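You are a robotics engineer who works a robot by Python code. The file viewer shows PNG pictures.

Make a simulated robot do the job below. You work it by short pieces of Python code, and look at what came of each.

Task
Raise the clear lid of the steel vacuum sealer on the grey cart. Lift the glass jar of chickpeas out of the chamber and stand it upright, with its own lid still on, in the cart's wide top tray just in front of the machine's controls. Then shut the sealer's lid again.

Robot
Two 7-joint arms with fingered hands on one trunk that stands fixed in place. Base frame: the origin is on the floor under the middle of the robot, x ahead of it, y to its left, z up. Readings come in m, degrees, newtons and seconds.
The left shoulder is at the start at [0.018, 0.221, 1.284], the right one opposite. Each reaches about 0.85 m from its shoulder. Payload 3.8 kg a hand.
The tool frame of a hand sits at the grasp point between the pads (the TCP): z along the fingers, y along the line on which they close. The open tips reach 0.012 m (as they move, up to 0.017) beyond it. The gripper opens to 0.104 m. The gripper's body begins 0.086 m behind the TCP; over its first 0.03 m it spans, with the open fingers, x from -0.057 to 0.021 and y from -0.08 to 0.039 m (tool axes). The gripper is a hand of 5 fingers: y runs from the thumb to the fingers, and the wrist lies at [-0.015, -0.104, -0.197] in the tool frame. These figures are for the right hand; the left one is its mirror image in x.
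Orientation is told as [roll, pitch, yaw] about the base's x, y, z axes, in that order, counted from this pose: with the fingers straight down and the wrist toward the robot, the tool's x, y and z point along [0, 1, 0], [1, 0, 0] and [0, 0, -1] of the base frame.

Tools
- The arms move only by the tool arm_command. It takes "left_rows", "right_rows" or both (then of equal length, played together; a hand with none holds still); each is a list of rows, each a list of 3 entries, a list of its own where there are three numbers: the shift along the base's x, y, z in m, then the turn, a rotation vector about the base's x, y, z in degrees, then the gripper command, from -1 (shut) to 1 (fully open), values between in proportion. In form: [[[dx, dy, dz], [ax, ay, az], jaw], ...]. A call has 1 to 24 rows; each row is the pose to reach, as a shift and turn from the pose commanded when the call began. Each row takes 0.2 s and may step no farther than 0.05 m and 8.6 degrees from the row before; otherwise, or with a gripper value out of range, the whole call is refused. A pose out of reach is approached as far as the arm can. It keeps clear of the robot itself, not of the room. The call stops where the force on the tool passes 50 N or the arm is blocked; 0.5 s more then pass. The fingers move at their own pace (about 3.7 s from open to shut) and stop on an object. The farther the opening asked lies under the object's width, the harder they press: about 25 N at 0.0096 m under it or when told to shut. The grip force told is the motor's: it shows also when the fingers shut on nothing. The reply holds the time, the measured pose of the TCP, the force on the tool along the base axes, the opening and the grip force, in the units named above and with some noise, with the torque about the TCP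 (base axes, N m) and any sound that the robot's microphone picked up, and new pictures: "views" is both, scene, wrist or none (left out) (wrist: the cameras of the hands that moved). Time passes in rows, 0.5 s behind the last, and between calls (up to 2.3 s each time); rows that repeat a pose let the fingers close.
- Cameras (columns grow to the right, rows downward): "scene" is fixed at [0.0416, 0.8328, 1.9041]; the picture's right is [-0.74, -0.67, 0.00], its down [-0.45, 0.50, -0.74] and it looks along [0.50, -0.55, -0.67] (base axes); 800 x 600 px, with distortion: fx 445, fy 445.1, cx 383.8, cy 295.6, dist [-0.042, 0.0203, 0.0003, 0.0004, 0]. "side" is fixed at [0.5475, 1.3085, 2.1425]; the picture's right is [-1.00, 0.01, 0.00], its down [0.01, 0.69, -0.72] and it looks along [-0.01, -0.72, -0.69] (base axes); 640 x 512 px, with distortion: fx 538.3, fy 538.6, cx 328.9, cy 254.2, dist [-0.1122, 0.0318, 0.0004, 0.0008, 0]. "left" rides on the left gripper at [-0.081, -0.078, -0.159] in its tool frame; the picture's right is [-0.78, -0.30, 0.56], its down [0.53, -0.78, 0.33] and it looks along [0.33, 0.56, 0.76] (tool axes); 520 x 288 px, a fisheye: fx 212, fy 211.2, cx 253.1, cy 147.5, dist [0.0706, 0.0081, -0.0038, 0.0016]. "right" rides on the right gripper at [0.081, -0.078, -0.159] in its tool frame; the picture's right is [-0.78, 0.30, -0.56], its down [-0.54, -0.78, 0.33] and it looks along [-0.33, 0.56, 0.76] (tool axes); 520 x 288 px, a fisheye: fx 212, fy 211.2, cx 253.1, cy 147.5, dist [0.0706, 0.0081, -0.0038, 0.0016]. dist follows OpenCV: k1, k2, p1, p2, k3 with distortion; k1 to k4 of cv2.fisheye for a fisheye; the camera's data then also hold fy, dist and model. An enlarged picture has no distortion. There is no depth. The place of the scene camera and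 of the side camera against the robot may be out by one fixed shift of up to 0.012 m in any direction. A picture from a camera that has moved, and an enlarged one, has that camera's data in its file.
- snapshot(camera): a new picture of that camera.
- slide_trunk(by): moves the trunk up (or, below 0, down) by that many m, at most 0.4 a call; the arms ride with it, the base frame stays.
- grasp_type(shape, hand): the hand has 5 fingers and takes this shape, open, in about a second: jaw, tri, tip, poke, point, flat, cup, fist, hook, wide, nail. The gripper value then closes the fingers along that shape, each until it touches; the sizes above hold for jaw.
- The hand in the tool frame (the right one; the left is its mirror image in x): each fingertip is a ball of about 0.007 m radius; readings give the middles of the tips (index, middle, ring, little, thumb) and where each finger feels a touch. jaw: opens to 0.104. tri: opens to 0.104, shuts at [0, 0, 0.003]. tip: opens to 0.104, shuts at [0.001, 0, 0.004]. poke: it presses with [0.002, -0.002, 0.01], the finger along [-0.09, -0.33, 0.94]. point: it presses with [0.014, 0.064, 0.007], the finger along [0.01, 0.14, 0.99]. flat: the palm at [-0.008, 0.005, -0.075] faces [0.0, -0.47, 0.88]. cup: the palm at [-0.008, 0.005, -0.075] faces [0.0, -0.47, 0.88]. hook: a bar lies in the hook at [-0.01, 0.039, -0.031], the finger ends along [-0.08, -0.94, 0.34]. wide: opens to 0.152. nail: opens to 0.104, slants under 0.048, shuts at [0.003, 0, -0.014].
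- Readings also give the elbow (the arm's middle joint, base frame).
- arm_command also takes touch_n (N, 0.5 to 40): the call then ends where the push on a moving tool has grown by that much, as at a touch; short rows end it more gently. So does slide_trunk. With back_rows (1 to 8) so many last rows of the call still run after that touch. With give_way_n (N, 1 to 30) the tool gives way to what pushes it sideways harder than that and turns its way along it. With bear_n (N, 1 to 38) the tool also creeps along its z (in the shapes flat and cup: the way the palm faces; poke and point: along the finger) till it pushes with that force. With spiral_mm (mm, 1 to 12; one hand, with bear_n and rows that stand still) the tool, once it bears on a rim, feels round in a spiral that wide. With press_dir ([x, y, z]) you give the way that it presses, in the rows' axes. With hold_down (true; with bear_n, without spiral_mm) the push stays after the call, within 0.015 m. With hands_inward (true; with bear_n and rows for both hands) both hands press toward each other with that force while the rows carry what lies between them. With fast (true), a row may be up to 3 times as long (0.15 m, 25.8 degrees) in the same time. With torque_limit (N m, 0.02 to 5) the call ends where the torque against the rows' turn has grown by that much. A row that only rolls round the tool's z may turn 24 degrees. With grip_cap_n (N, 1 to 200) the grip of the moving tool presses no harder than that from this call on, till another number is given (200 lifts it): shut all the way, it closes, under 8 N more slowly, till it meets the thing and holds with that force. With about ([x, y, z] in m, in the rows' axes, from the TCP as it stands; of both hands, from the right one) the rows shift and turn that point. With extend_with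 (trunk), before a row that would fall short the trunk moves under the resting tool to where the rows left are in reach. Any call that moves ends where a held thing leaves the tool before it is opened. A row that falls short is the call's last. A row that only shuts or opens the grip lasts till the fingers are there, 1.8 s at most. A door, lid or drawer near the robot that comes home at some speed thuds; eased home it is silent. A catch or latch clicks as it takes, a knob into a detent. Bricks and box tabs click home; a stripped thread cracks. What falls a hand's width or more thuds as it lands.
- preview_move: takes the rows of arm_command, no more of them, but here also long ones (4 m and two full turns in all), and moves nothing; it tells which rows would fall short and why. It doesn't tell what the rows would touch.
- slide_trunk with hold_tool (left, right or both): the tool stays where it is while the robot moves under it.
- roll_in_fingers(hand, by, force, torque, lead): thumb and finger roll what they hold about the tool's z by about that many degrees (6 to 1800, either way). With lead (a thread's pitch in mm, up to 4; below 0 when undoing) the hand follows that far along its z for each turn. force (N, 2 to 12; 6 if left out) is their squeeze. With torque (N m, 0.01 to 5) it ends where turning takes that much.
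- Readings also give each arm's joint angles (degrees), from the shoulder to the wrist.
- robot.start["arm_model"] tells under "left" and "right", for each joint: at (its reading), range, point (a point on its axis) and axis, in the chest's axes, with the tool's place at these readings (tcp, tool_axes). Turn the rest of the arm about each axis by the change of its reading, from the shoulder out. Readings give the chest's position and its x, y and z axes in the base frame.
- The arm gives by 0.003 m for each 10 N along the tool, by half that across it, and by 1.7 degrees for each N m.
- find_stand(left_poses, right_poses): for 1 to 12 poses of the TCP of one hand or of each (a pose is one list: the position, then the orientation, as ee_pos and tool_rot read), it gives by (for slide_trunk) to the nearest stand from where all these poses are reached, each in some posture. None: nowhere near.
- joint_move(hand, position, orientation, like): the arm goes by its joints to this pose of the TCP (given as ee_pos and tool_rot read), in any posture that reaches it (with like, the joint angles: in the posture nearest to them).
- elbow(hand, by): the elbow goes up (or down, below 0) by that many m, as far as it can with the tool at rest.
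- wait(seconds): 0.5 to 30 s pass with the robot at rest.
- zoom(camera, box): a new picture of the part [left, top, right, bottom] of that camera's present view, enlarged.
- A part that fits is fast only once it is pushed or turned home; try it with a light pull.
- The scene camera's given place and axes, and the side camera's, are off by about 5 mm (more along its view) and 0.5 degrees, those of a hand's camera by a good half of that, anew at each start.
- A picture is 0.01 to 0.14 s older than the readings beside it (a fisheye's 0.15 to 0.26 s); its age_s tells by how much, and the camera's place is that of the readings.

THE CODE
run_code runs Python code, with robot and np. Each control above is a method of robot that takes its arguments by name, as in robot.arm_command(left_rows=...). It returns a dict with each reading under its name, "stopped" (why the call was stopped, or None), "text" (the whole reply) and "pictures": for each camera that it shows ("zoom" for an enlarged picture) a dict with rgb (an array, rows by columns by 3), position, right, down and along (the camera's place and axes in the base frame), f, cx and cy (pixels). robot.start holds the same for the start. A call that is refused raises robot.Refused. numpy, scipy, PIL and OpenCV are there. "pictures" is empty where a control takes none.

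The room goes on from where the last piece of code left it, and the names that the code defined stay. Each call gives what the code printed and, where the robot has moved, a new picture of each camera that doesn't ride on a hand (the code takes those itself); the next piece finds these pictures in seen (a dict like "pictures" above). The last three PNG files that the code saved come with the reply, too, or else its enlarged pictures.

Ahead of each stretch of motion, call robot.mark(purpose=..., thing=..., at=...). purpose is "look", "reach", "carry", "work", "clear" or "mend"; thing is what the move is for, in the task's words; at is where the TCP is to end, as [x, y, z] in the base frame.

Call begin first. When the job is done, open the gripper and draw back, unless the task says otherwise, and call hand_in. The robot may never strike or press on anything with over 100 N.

Request:
begin()

```text
The code runs in /workdir/runs/start0.
time: 0.0
left_ee_pos: [0.3319, 0.343, 1.6164]
left_tool_rot: [0.1, 0.0, 0.0]
left_contact_force: [0.2, 0.2, 0.2]
left_ft_torque: [0.0, -0.01, 0.01]
left_opening: 0.1036
left_finger_force: 0.1
left_shape: jaw
left_fingertips: [[-0.0059, 0.0581, 0.003], [0.0114, 0.0591, 0.0046], [0.0285, 0.0596, -0.0002], [0.0431, 0.0571, -0.0192], [0.0001, -0.0588, 0.0018]]
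left_joint angles: [-0.5, 145.9, 44.7, 51.2, 128.0, -107.0, 6.2]
left_elbow: [0.0479, 0.3692, 1.5356]
right_ee_pos: [0.4297, 0.0434, 1.5199]
right_tool_rot: [0.1, 0.0, -0.1]
right_contact_force: [0.7, 0.3, 0.2]
right_ft_torque: [0.01, 0.01, -0.03]
right_opening: 0.1036
right_finger_force: 0.0
right_shape: jaw
right_fingertips: [[0.0063, 0.058, 0.0029], [-0.0108, 0.0588, 0.0043], [-0.0283, 0.0589, -0.0001], [-0.0433, 0.0571, -0.0193], [-0.0001, -0.0586, 0.0017]]
right_joint angles: [148.5, 1.7, -94.2, 50.7, -72.2, 99.7, -130.1]
right_elbow: [0.18, -0.1999, 1.5309]
trunk travel left (down, up): [-0.355, 0.101]
chest position: [-0.0213, -0.0013, 1.2841]
chest axes: [[0.9996, 0.0, -0.0285], [0.0, 1.0, -0.0001], [0.0285, 0.0001, 0.9996]]
at 0 s; pictures: scene, side
```

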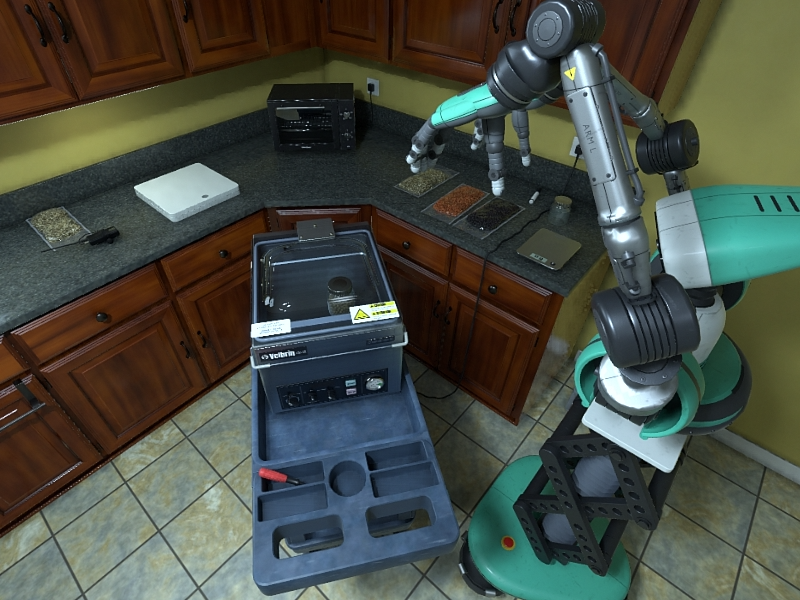

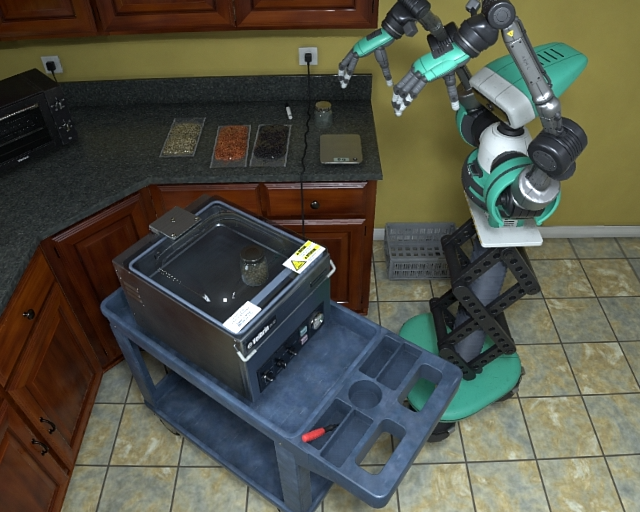

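```python
from PIL import Image
print(robot.start.keys())
print(robot.start['arm_model'])
for k,p in robot.start['pictures'].items():
    print(k,{a:b for a,b in p.items() if a!='rgb'})
z1=robot.zoom(camera='scene',box=[220,200,450,430])
z2=robot.zoom(camera='side',box=[100,180,360,420])
print(z1['text']); 
for z in (z1,z2):
    print({a:b for a,b in z['pictures']['zoom'].items() if a!='rgb'}, z['pictures']['zoom']['rgb'].shape)
```

```text
dict_keys(['stopped', 'text', 'time', 'left_ee_pos', 'left_tool_rot', 'left_contact_force', 'left_ft_torque', 'left_opening', 'left_finger_force', 'left_shape', 'left_fingertips', 'left_joint angles', 'left_elbow', 'right_ee_pos', 'right_tool_rot', 'right_contact_force', 'right_ft_torque', 'right_opening', 'right_finger_force', 'right_shape', 'right_fingertips', 'right_joint angles', 'right_elbow', 'trunk travel left (down, up)', 'chest position', 'chest axes', 'pictures', 'arm_model'])
{'left': {'at': [-0.5, 145.89, 44.75, 51.22, 128.05, -106.95, 6.19], 'range': [[-66.0, 170.0], [-23.0, 147.0], [-147.0, 147.0], [2.0, 144.0], [-164.0, 164.0], [-115.0, 115.0], [-172.0, 172.0]], 'point': [[0.0398, 0.152, 0.0003], [0.0398, 0.221, 0.0003], [0.0404, 0.2701, 0.0728], [0.063, 0.3675, 0.2536], [0.1088, 0.3804, 0.3517], [0.2339, 0.3573, 0.5349], [0.2682, 0.3574, 0.4919]], 'axis': [[0.0, -1.0, -0.0001], [1.0, 0.0, -0.0086], [-0.0071, -0.5607, -0.828], [0.7005, 0.588, -0.4043], [-0.5608, 0.1032, -0.8215], [-0.0842, -0.9942, -0.0675], [-0.6244, -0.0001, 0.7811]], 'slides': [False, False, False, False, False, False, False], 'tcp': [0.3439, 0.3424, 0.3407], 'tool_axes': [[-0.0001, 1.0, 0.0001], [0.9996, 0.0001, 0.0286], [0.0286, 0.0001, -0.9996]]}, 'right': {'at': [148.53, 1.67, -94.24, 50.71, -72.22, 99.73, -130.1], 'range': [[-66.0, 170.0], [-23.0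, 147.0], [-147.0, 147.0], [2.0, 144.0], [-164.0, 164.0], [-115.0, 115.0], [-172.0, 172.0]], 'point': [[0.0398, -0.1522, 0.0002], [0.0398, -0.2212, 0.0002], [0.0855, -0.2238, 0.0749], [0.1945, -0.2003, 0.2488], [0.246, -0.1406, 0.3241], [0.3332, 0.0273, 0.4422], [0.3676, 0.0273, 0.3992]], 'axis': [[0.0, -1.0, -0.0001], [0.853, 0.0001, -0.522], [0.5217, -0.0293, 0.8526], [-0.8495, 0.0738, 0.5224], [0.391, 0.753, 0.5293], [-0.5967, 0.6452, -0.4771], [0.6246, 0.0003, -0.7809]], 'slides': [False, False, False, False, False, False, False], 'tcp': [0.4433, 0.0424, 0.2481], 'tool_axes': [[0.001, 1.0, 0.0012], [0.9996, -0.0011, 0.0289], [0.0289, 0.0011, -0.9996]]}}
scene {'position': array([0.0416, 0.8328, 1.9041]), 'right': array([-0.7431, -0.6692,  0.    ]), 'down': array([-0.4498,  0.4994, -0.7405]), 'along': array([ 0.4955, -0.5502, -0.6721]), 'f': 445.0, 'cx': 383.8, 'cy': 295.6, 'fy': 445.1, 'dist': array([-0.042 ,  0.0203,  0.0003,  0.0004,  0.    ]), 'model': 'radial', 'age_s': 0.053}
right {'position': array([0.3503, 0.1242, 1.6787]), 'right': array([ 0.2959, -0.7773,  0.5551]), 'down': array([-0.7769, -0.534 , -0.3336]), 'along': array([ 0.5557, -0.3326, -0.7619]), 'f': 212.0, 'cx': 253.1, 'cy': 147.5, 'fy': 211.2, 'dist': array([ 0.0706,  0.0081, -0.0038,  0.0016]), 'model': 'fisheye', 'age_s': 0.188}
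left {'position': array([0.2551, 0.2603, 1.774 ]), 'right': array([-0.2959, -0.7759, -0.5572]), 'down': array([-0.777 ,  0.5348, -0.3319]), 'along': array([ 0.5556,  0.3347, -0.7611]), 'f': 212.0, 'cx': 253.1, 'cy': 147.5, 'fy': 211.2, 'dist': array([ 0.0706,  0.0081, -0.0038,  0.0016]), 'model': 'fisheye', 'age_s': 0.243}
side {'position': array([0.5475, 1.3085, 2.1425]), 'right': array([-0.9999,  0.0115,  0.    ]), 'down': array([ 0.008 ,  0.6914, -0.7224]), 'along': array([-0.0083, -0.7223, -0.6915]), 'f': 538.3, 'cx': 328.9, 'cy': 254.2, 'fy': 538.6, 'dist': array([-0.1122,  0.0318,  0.0004,  0.0008,  0.    ]), 'model': 'radial', 'age_s': 0.033}
2.59 times; it has an f, cx and cy of its own
{'position': array([0.0416, 0.8328, 1.9041]), 'right': array([-0.7431, -0.6692,  0.    ]), 'down': array([-0.4498,  0.4994, -0.7405]), 'along': array([ 0.4955, -0.5502, -0.6721]), 'f': 1154.6, 'cx': 528.1, 'cy': 249.7, 'age_s': 0.053} (602, 800, 3)
{'position': array([0.5475, 1.3085, 2.1425]), 'right': array([-0.9999,  0.0115,  0.    ]), 'down': array([ 0.008 ,  0.6914, -0.7224]), 'along': array([-0.0083, -0.7223, -0.6915]), 'f': 1116.6, 'cx': 532.3, 'cy': 157.4, 'age_s': 0.033} (512, 640, 3)
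at 0 s; pictures: 002_zoom.png, 003_zoom.png
```

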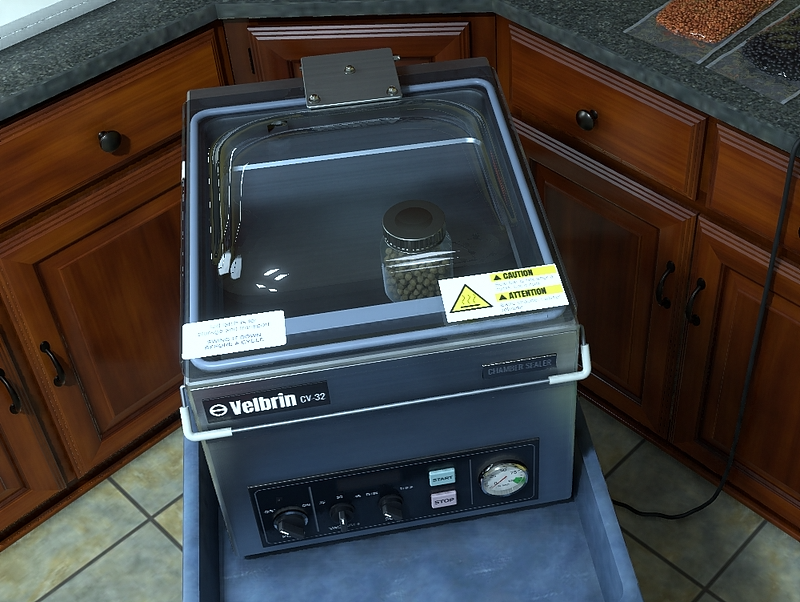

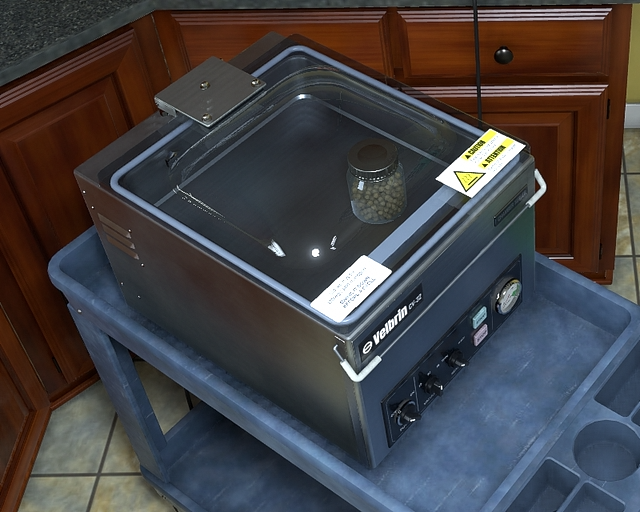

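```python
Z={}
def zoom(name,cam,box):
    z=robot.zoom(camera=cam,box=box)['pictures']['zoom']
    Z[name]=z
    print(name,z['f'],z['cx'],z['cy'],z['rgb'].shape)
    return z
Z['s1']=z1['pictures']['zoom'];Z['d1']=z2['pictures']['zoom']
zoom('s2','scene',[240,305,330,380])
zoom('s3','scene',[335,290,425,365])
zoom('d2','side',[205,290,295,370])
```

```text
s2 3545.0 1190.8 -74.7 (602, 800, 3)
s3 3565.4 430.5 44.6 (602, 800, 3)
d2 3396.1 822.1 -226.3 (512, 640, 3)
at 0 s; pictures: 004_zoom.png, 005_zoom.png, 006_zoom.png
```

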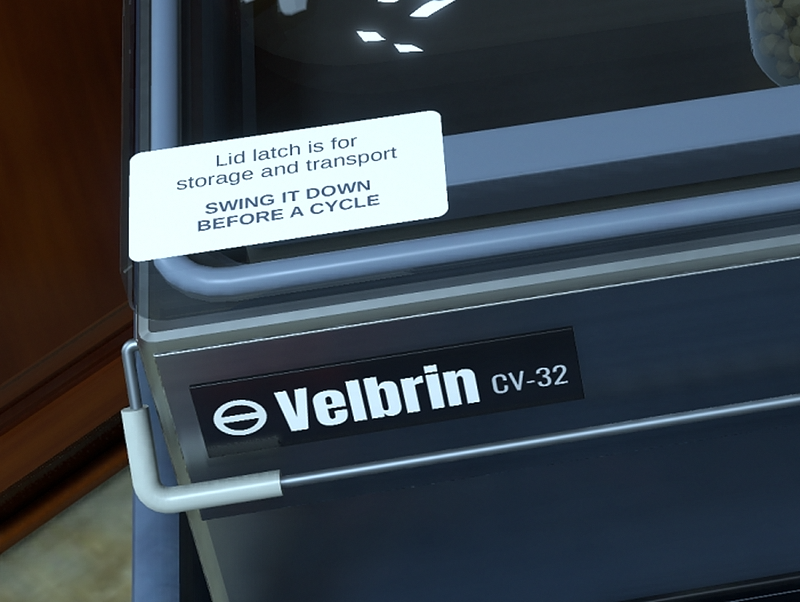

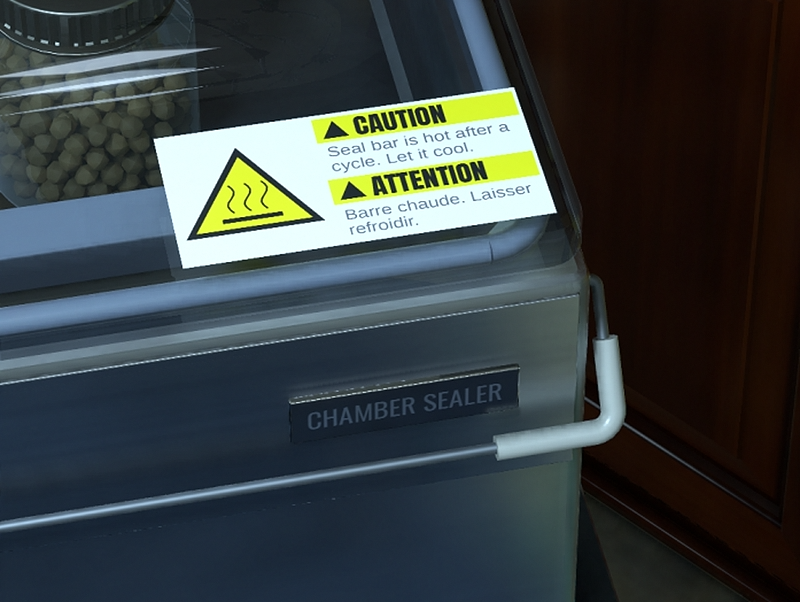

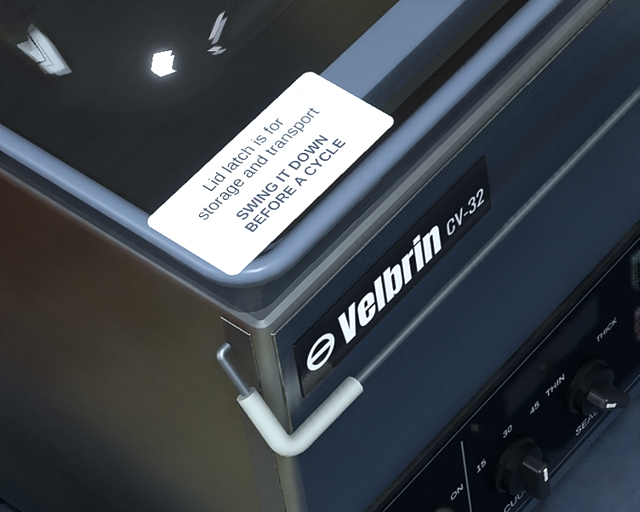

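```python
zoom('d3','side',[265,225,355,300])
zoom('d4','side',[130,185,230,265])
zoom('s4','scene',[275,205,375,280])
```

```text
d3 3672.4 449.4 199.2 (512, 640, 3)
d4 3335.7 1255.3 440.1 (512, 640, 3)
s4 3541.7 869.7 724.9 (602, 800, 3)
at 0 s; pictures: 007_zoom.png, 008_zoom.png, 009_zoom.png
```

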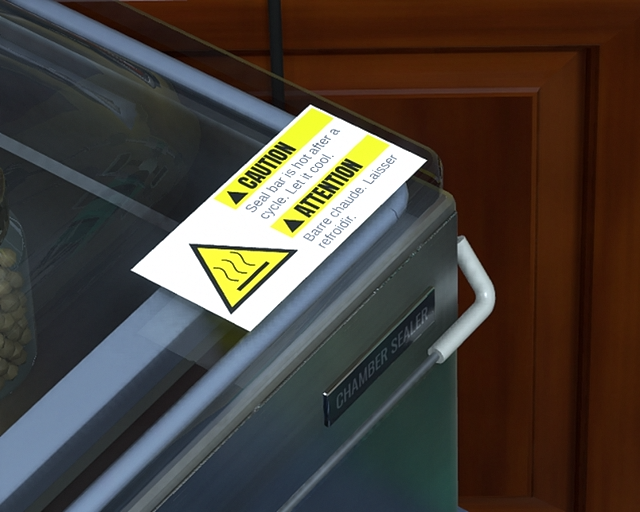

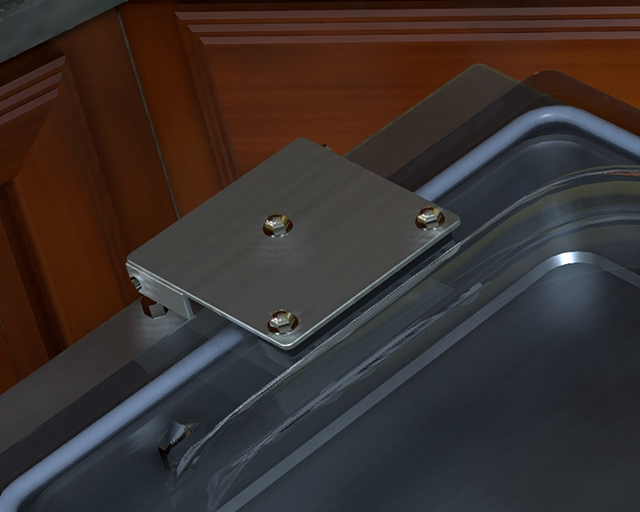

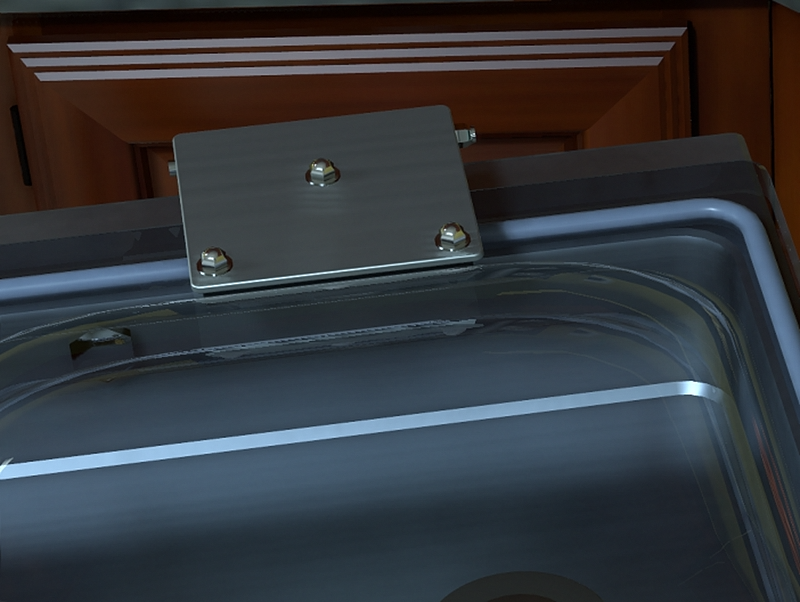

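```python
import cv2
def ray(p,u,v):
    fx=p['f'];fy=p.get('fy',fx)
    K=np.array([[fx,0,p['cx']],[0,fy,p['cy']],[0,0,1.]])
    pt=np.array([[[u,v]]],float)
    if p.get('model')=='fisheye': n=cv2.fisheye.undistortPoints(pt,K,np.array(p['dist'],float))[0,0]
    elif 'dist' in p: n=cv2.undistortPoints(pt,K,np.array(p['dist'],float))[0,0]
    else: n=np.array([(u-p['cx'])/fx,(v-p['cy'])/fy])
    d=n[0]*np.array(p['right'])+n[1]*np.array(p['down'])+np.array(p['along'])
    return np.array(p['position'],float),d/np.linalg.norm(d)
def proj(p,X):
    X=np.atleast_2d(X)-np.array(p['position'])
    c=np.stack([X@p['right'],X@p['down'],X@p['along']],1)
    fx=p['f'];fy=p.get('fy',fx)
    K=np.array([[fx,0,p['cx']],[0,fy,p['cy']],[0,0,1.]])
    if p.get('model')=='fisheye': return cv2.fisheye.projectPoints(c[None],np.zeros(3),np.zeros(3),K,np.array(p['dist'],float))[0][0]
    return cv2.projectPoints(c,np.zeros(3),np.zeros(3),K,np.array(p.get('dist',[0]*5),float))[0][:,0]
def tri(*obs):
    A=np.zeros((3,3));b=np.zeros(3);R=[]
    for n,u,v in obs:
        o,d=ray(Z[n],u,v);M=np.eye(3)-np.outer(d,d);A+=M;b+=M@o;R.append((o,d))
    X=np.linalg.solve(A,b)
    return X,[round(float(np.linalg.norm(np.cross(X-o,d))),4) for o,d in R]
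def onz(n,u,v,z):
    o,d=ray(Z[n],u,v);return o+d*(z-o[2])/d[2]
np.set_printoptions(precision=4,suppress=True)
P={}
for nm,obs in {
 'caut_FR':[('s3',557,212),('d3',426,160)],
 'caut_BR':[('s3',514,87),('d3',310,105)],
 'caut_BL':[('s3',153,139),('d3',131,270)],
 'caut_FL':[('s3',183,268),('d3',250,331)],
 'lab_FL':[('s2',129,262),('d2',234,277)],
 'lab_BL':[('s2',130,153),('d2',146,221)],
 'lab_BR':[('s2',441,110),('d2',308,70)],
 'lab_FR':[('s2',449,216),('d2',396,122)],
 'bolt_c':[('s4',322,168),('d4',278,222)],
 'bolt_l':[('s4',213,258),('d4',283,319)],
 'bolt_r':[('s4',452,233),('d4',430,214)],
 'pin_r':[('s4',470,135),('d4',327,149)],
 'pin_l':[('s4',171,168),('d4',134,284)],
 'sleeveL':[('s2',281,483),('d2',358,385)],
 'sleeveR':[('s3',497,447),('d3',435,355)],
 'pivL':[('s2',131,346),('d2',225,349)],
 'bodyFL':[('s2',146,340),('d2',259,327)],
 'bodyBR':[('s4',740,134),('d4',480,63)],
 'jarlid':[('s1',413,219),('d1',372,155)],
 'start':[('s1',442,477),('d1',479,316)],
}.items():
    X,e=tri(*obs);P[nm]=X;print(nm,X,e)
for c in ('left','right'):
    p=robot.snapshot(camera=c)['pictures'][c];Z[c+'0']=p
    Image.fromarray(p['rgb']).resize((1040,576),Image.LANCZOS).save(c+'0.png')
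```

```text
caut_FR [0.5437 0.2151 1.1147] [0.0025, 0.0025]
caut_BR [0.5918 0.1804 1.1142] [0.0023, 0.0023]
caut_BL [0.6611 0.2771 1.1149] [0.0021, 0.0021]
caut_FL [0.613  0.3118 1.1153] [0.0021, 0.0021]
lab_FL [0.7604 0.5103 1.1153] [0.0014, 0.0014]
lab_BL [0.7971 0.4836 1.1163] [0.0013, 0.0013]
lab_BR [0.7428 0.4057 1.1138] [0.0016, 0.0016]
lab_FR [0.7054 0.433  1.1136] [0.0015, 0.0015]
bolt_c [0.9937 0.0979 1.1288] [0.0015, 0.0015]
bolt_l [0.9775 0.1673 1.1293] [0.0015, 0.0015]
bolt_r [0.9227 0.0941 1.1291] [0.002, 0.002]
pin_r [0.9872 0.0255 1.1134] [0.0025, 0.0025]
pin_l [1.0595 0.1228 1.1122] [0.0017, 0.0017]
sleeveL [0.7221 0.5006 1.0334] [0.0012, 0.0012]
sleeveR [0.5405 0.2459 1.032 ] [0.0023, 0.0023]
pivL [0.7682 0.5137 1.0746] [0.0017, 0.0017]
bodyFL [0.7531 0.5152 1.0903] [0.0017, 0.0017]
bodyBR [ 0.9321 -0.0753  1.089 ] [0.0022, 0.0022]
jarlid [0.7486 0.2281 1.1127] [0.0017, 0.0017]
start [0.6094 0.338  0.904 ] [0.0032, 0.0032]
at 0 s; pictures: left0.png, right0.png
```

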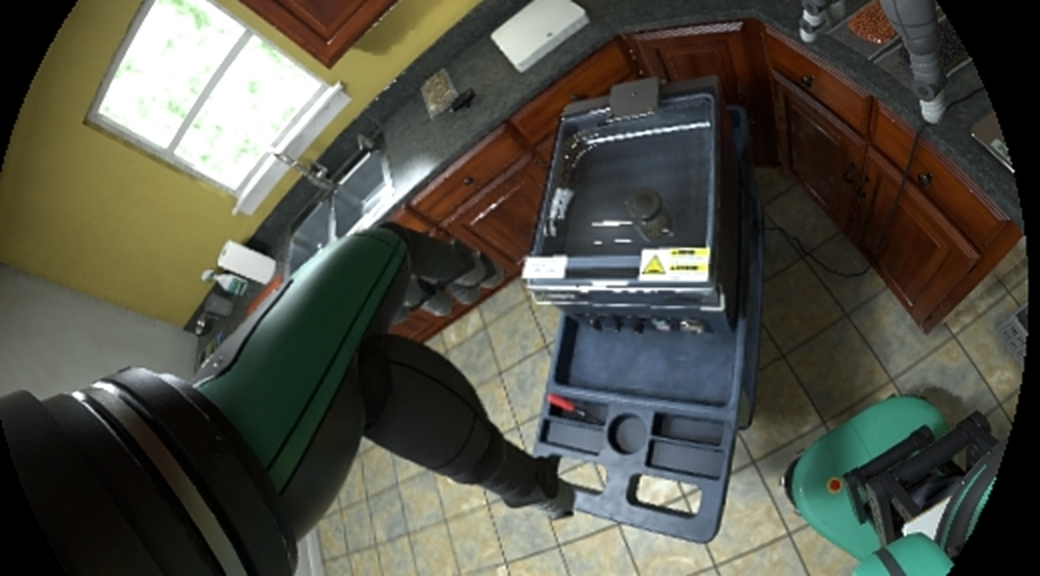

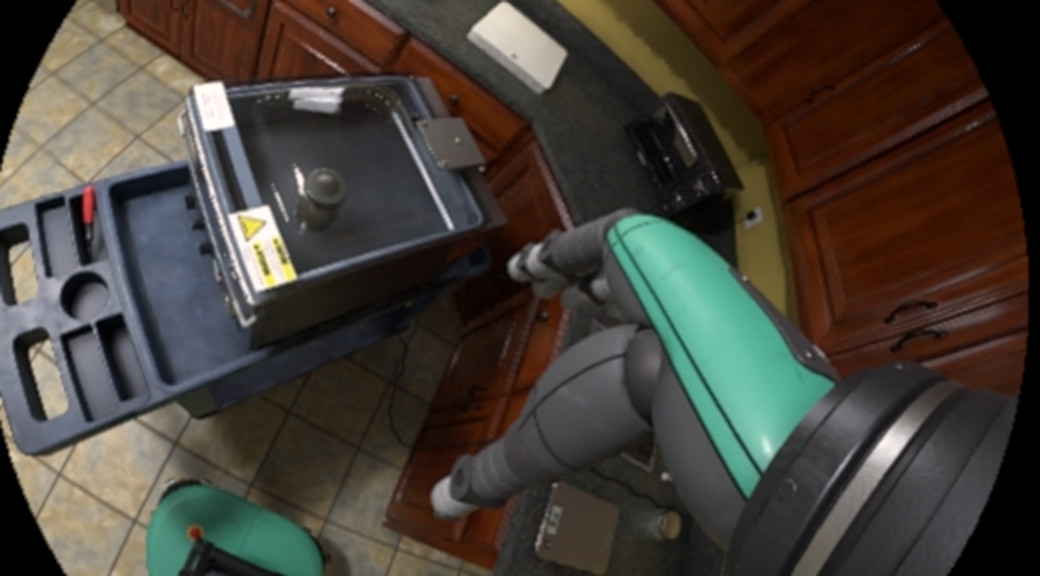

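```python
zoom('r1','right',[80,30,180,180])
zoom('r2','right',[105,115,165,175])
zoom('l1','left',[250,105,380,180])
```

```text
r1 553.6 664.4 415.6 (520, 520, 3)
r2 1398.1 1128.9 279.3 (520, 520, 3)
l1 760.7 10.9 280.4 (520, 520, 3)
at 0 s; pictures: 012_zoom.png, 013_zoom.png, 014_zoom.png
```

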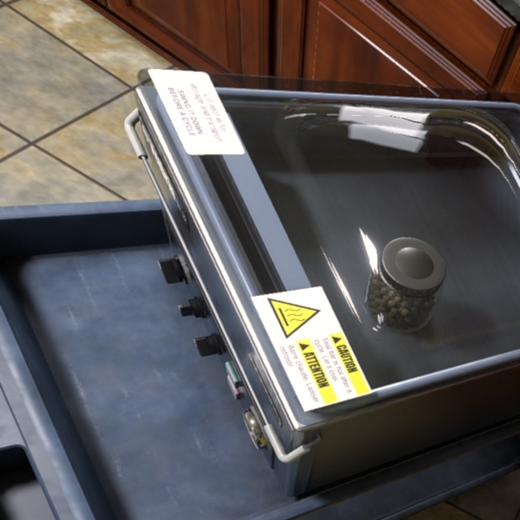

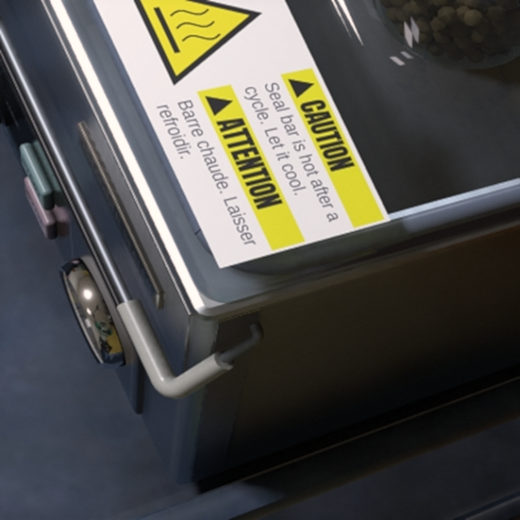

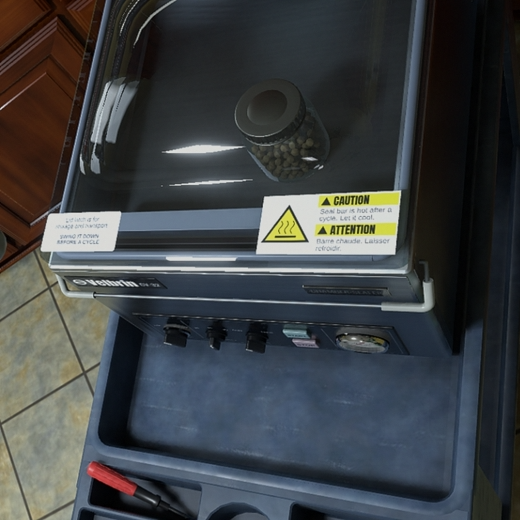

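```python
def show(name,box=None,scale=2,gamma=0.6,fn=None,pts=None,lines=None):
    im=Z[name]['rgb'].astype(float)/255
    im=(im**gamma*255).astype(np.uint8)
    if box is None: box=[0,0,im.shape[1],im.shape[0]]
    im=np.ascontiguousarray(im[box[1]:box[3],box[0]:box[2]])
    im=cv2.resize(im,None,fx=scale,fy=scale,interpolation=cv2.INTER_CUBIC)
    tf=lambda X:((proj(Z[name],np.array(X,float))-box[:2]+0.5)*scale-0.5)
    if pts is not None:
        for q in tf(pts): cv2.circle(im,(int(round(q[0])),int(round(q[1]))),3,(255,0,0),1)
    if lines is not None:
        for L in lines:
            cv2.polylines(im,[np.round(tf(L)*16).astype(np.int32)],False,(255,40,40),1,cv2.LINE_AA,4)
    Image.fromarray(im).save(fn or name+'_v.png')
zoom('s5','scene',[375,295,415,335])
zoom('s6','scene',[240,320,280,360])
zoom('d5','side',[305,235,345,275])
show('s5',scale=1.3);show('s6',scale=1.3);show('d5',scale=1.5)
```

```text
s5 6630.0 232.9 11.4 (602, 800, 3)
s6 6630.0 2252.1 -363.6 (602, 800, 3)
d5 6889.8 369.7 245.7 (512, 640, 3)
at 0 s; pictures: s5_v.png, s6_v.png, d5_v.png
```

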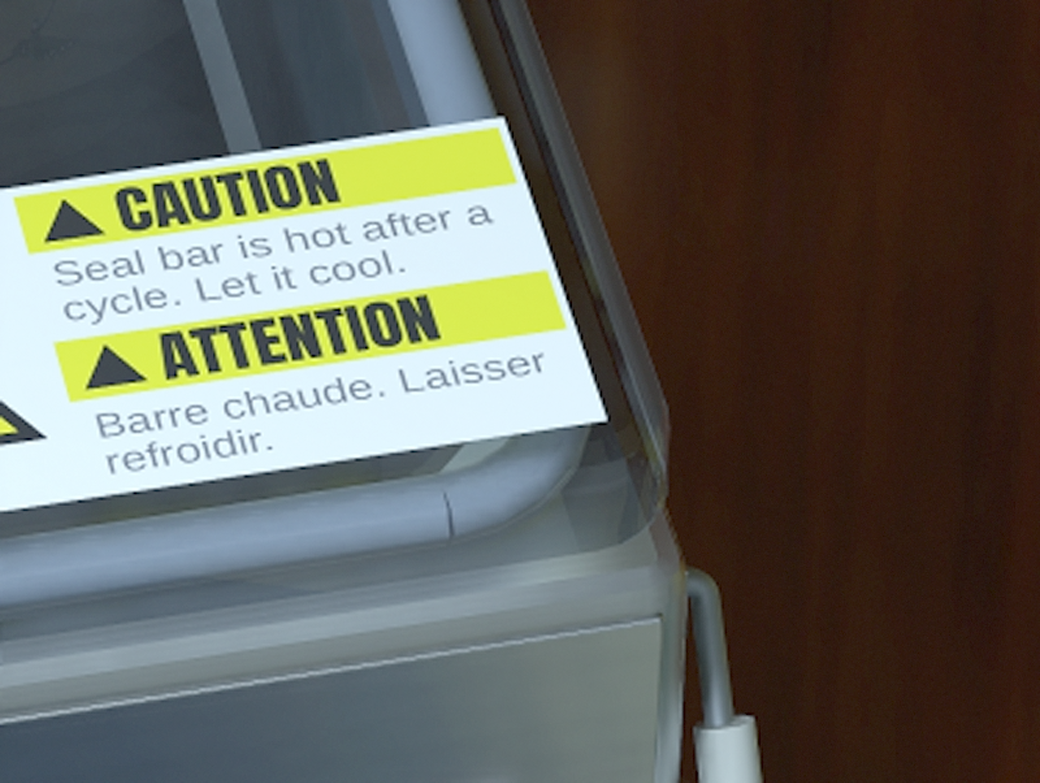

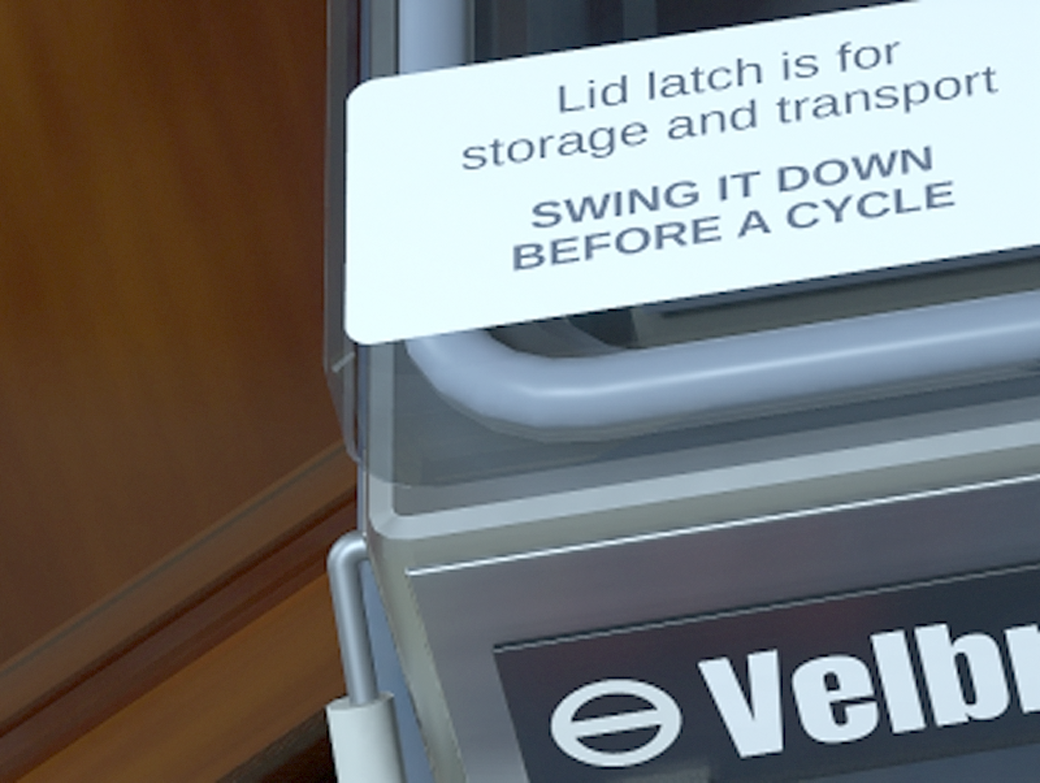

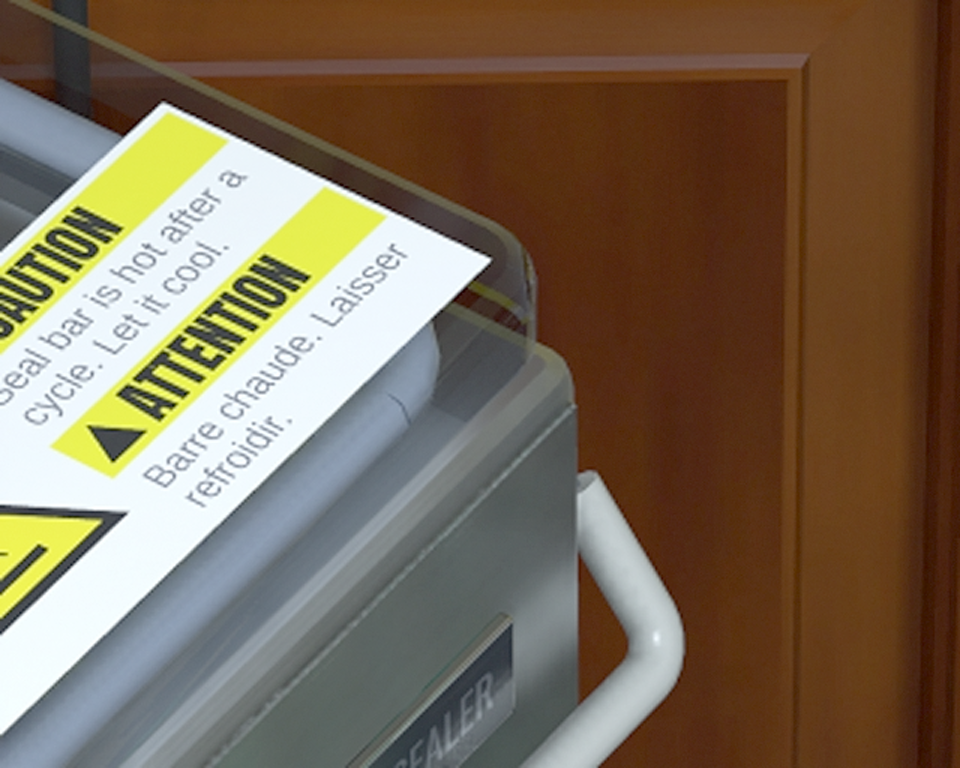

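```python
zoom('r3','right',[195,40,265,125])
zoom('l2','left',[290,28,370,75])
zoom('l3','left',[312,112,372,165])
for n in ('r3','l2','l3'): show(n,scale=2,gamma=0.7)
```

```text
r3 1152.4 398.2 643.4 (520, 520, 3)
l2 1083.9 -196.3 821.0 (520, 520, 3)
l3 1562.3 -443.4 333.6 (520, 520, 3)
at 0 s; pictures: r3_v.png, l2_v.png, l3_v.png
```

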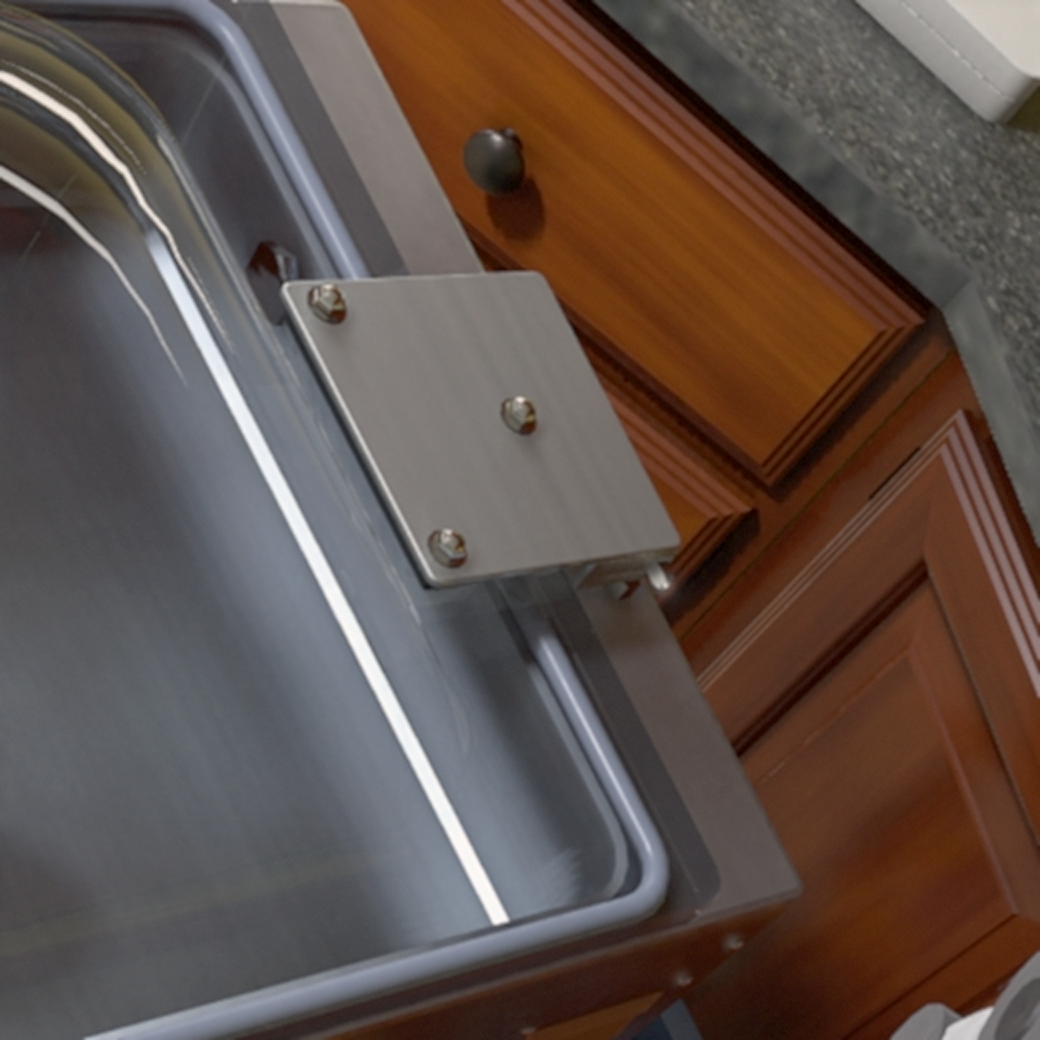

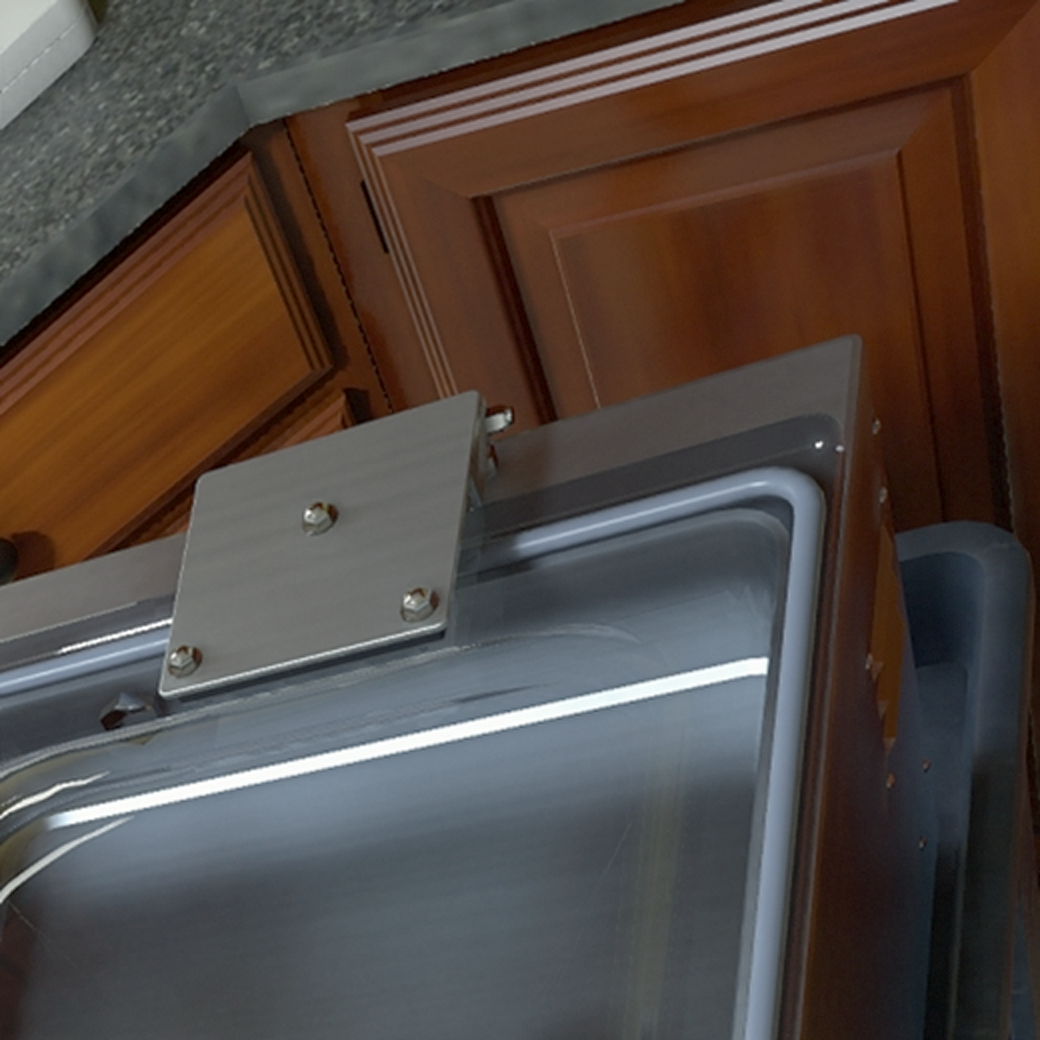

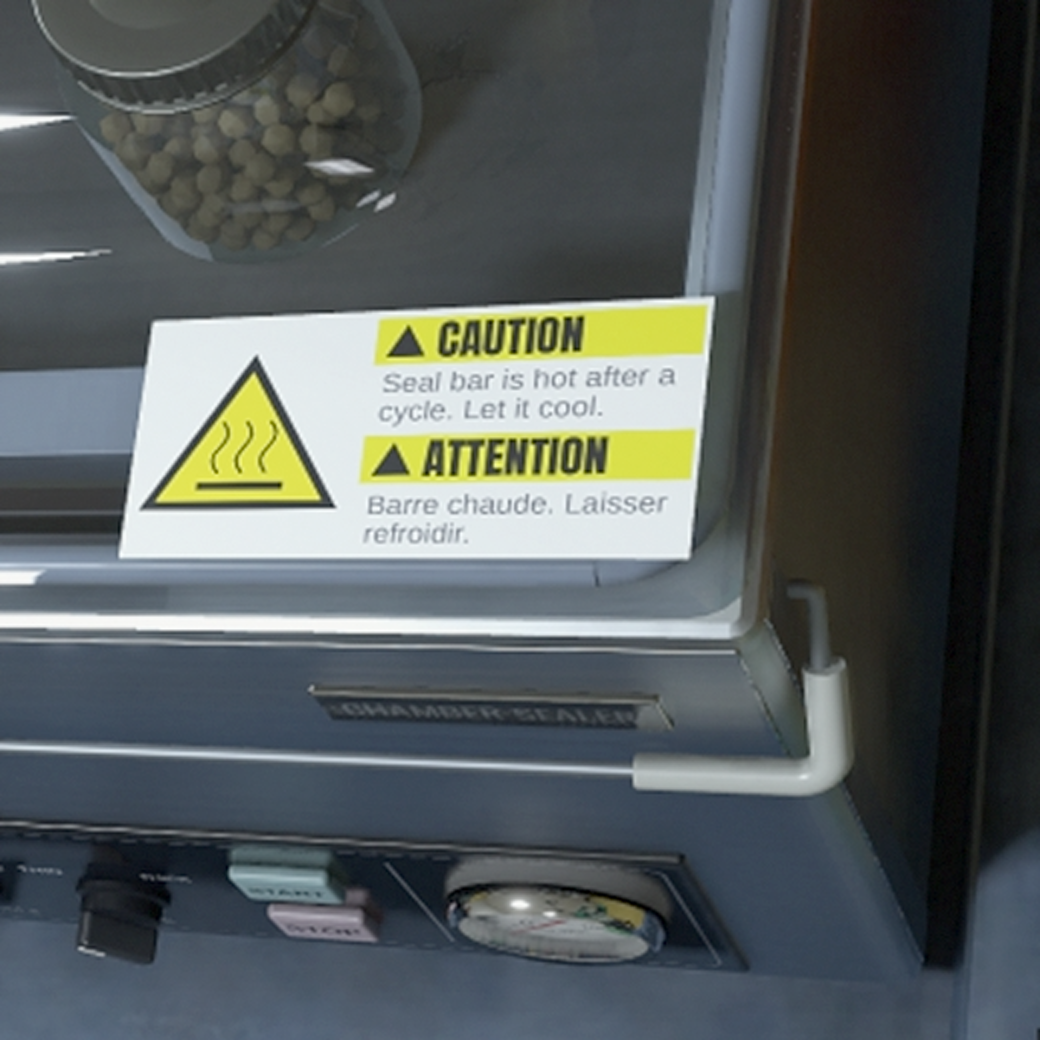

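```python
zoom('r4','right',[140,78,182,122])
zoom('s7','scene',[318,268,368,322])
zoom('d6','side',[228,238,280,292])
show('r4',scale=2,gamma=0.6);show('s7',scale=1,gamma=0.6);show('d6',scale=1.5,gamma=0.6)
```

```text
r4 1939.8 1173.6 737.0 (520, 520, 3)
s7 4946.2 854.0 307.4 (602, 800, 3)
d6 5080.2 1029.4 153.6 (512, 640, 3)
at 0 s; pictures: r4_v.png, s7_v.png, d6_v.png
```

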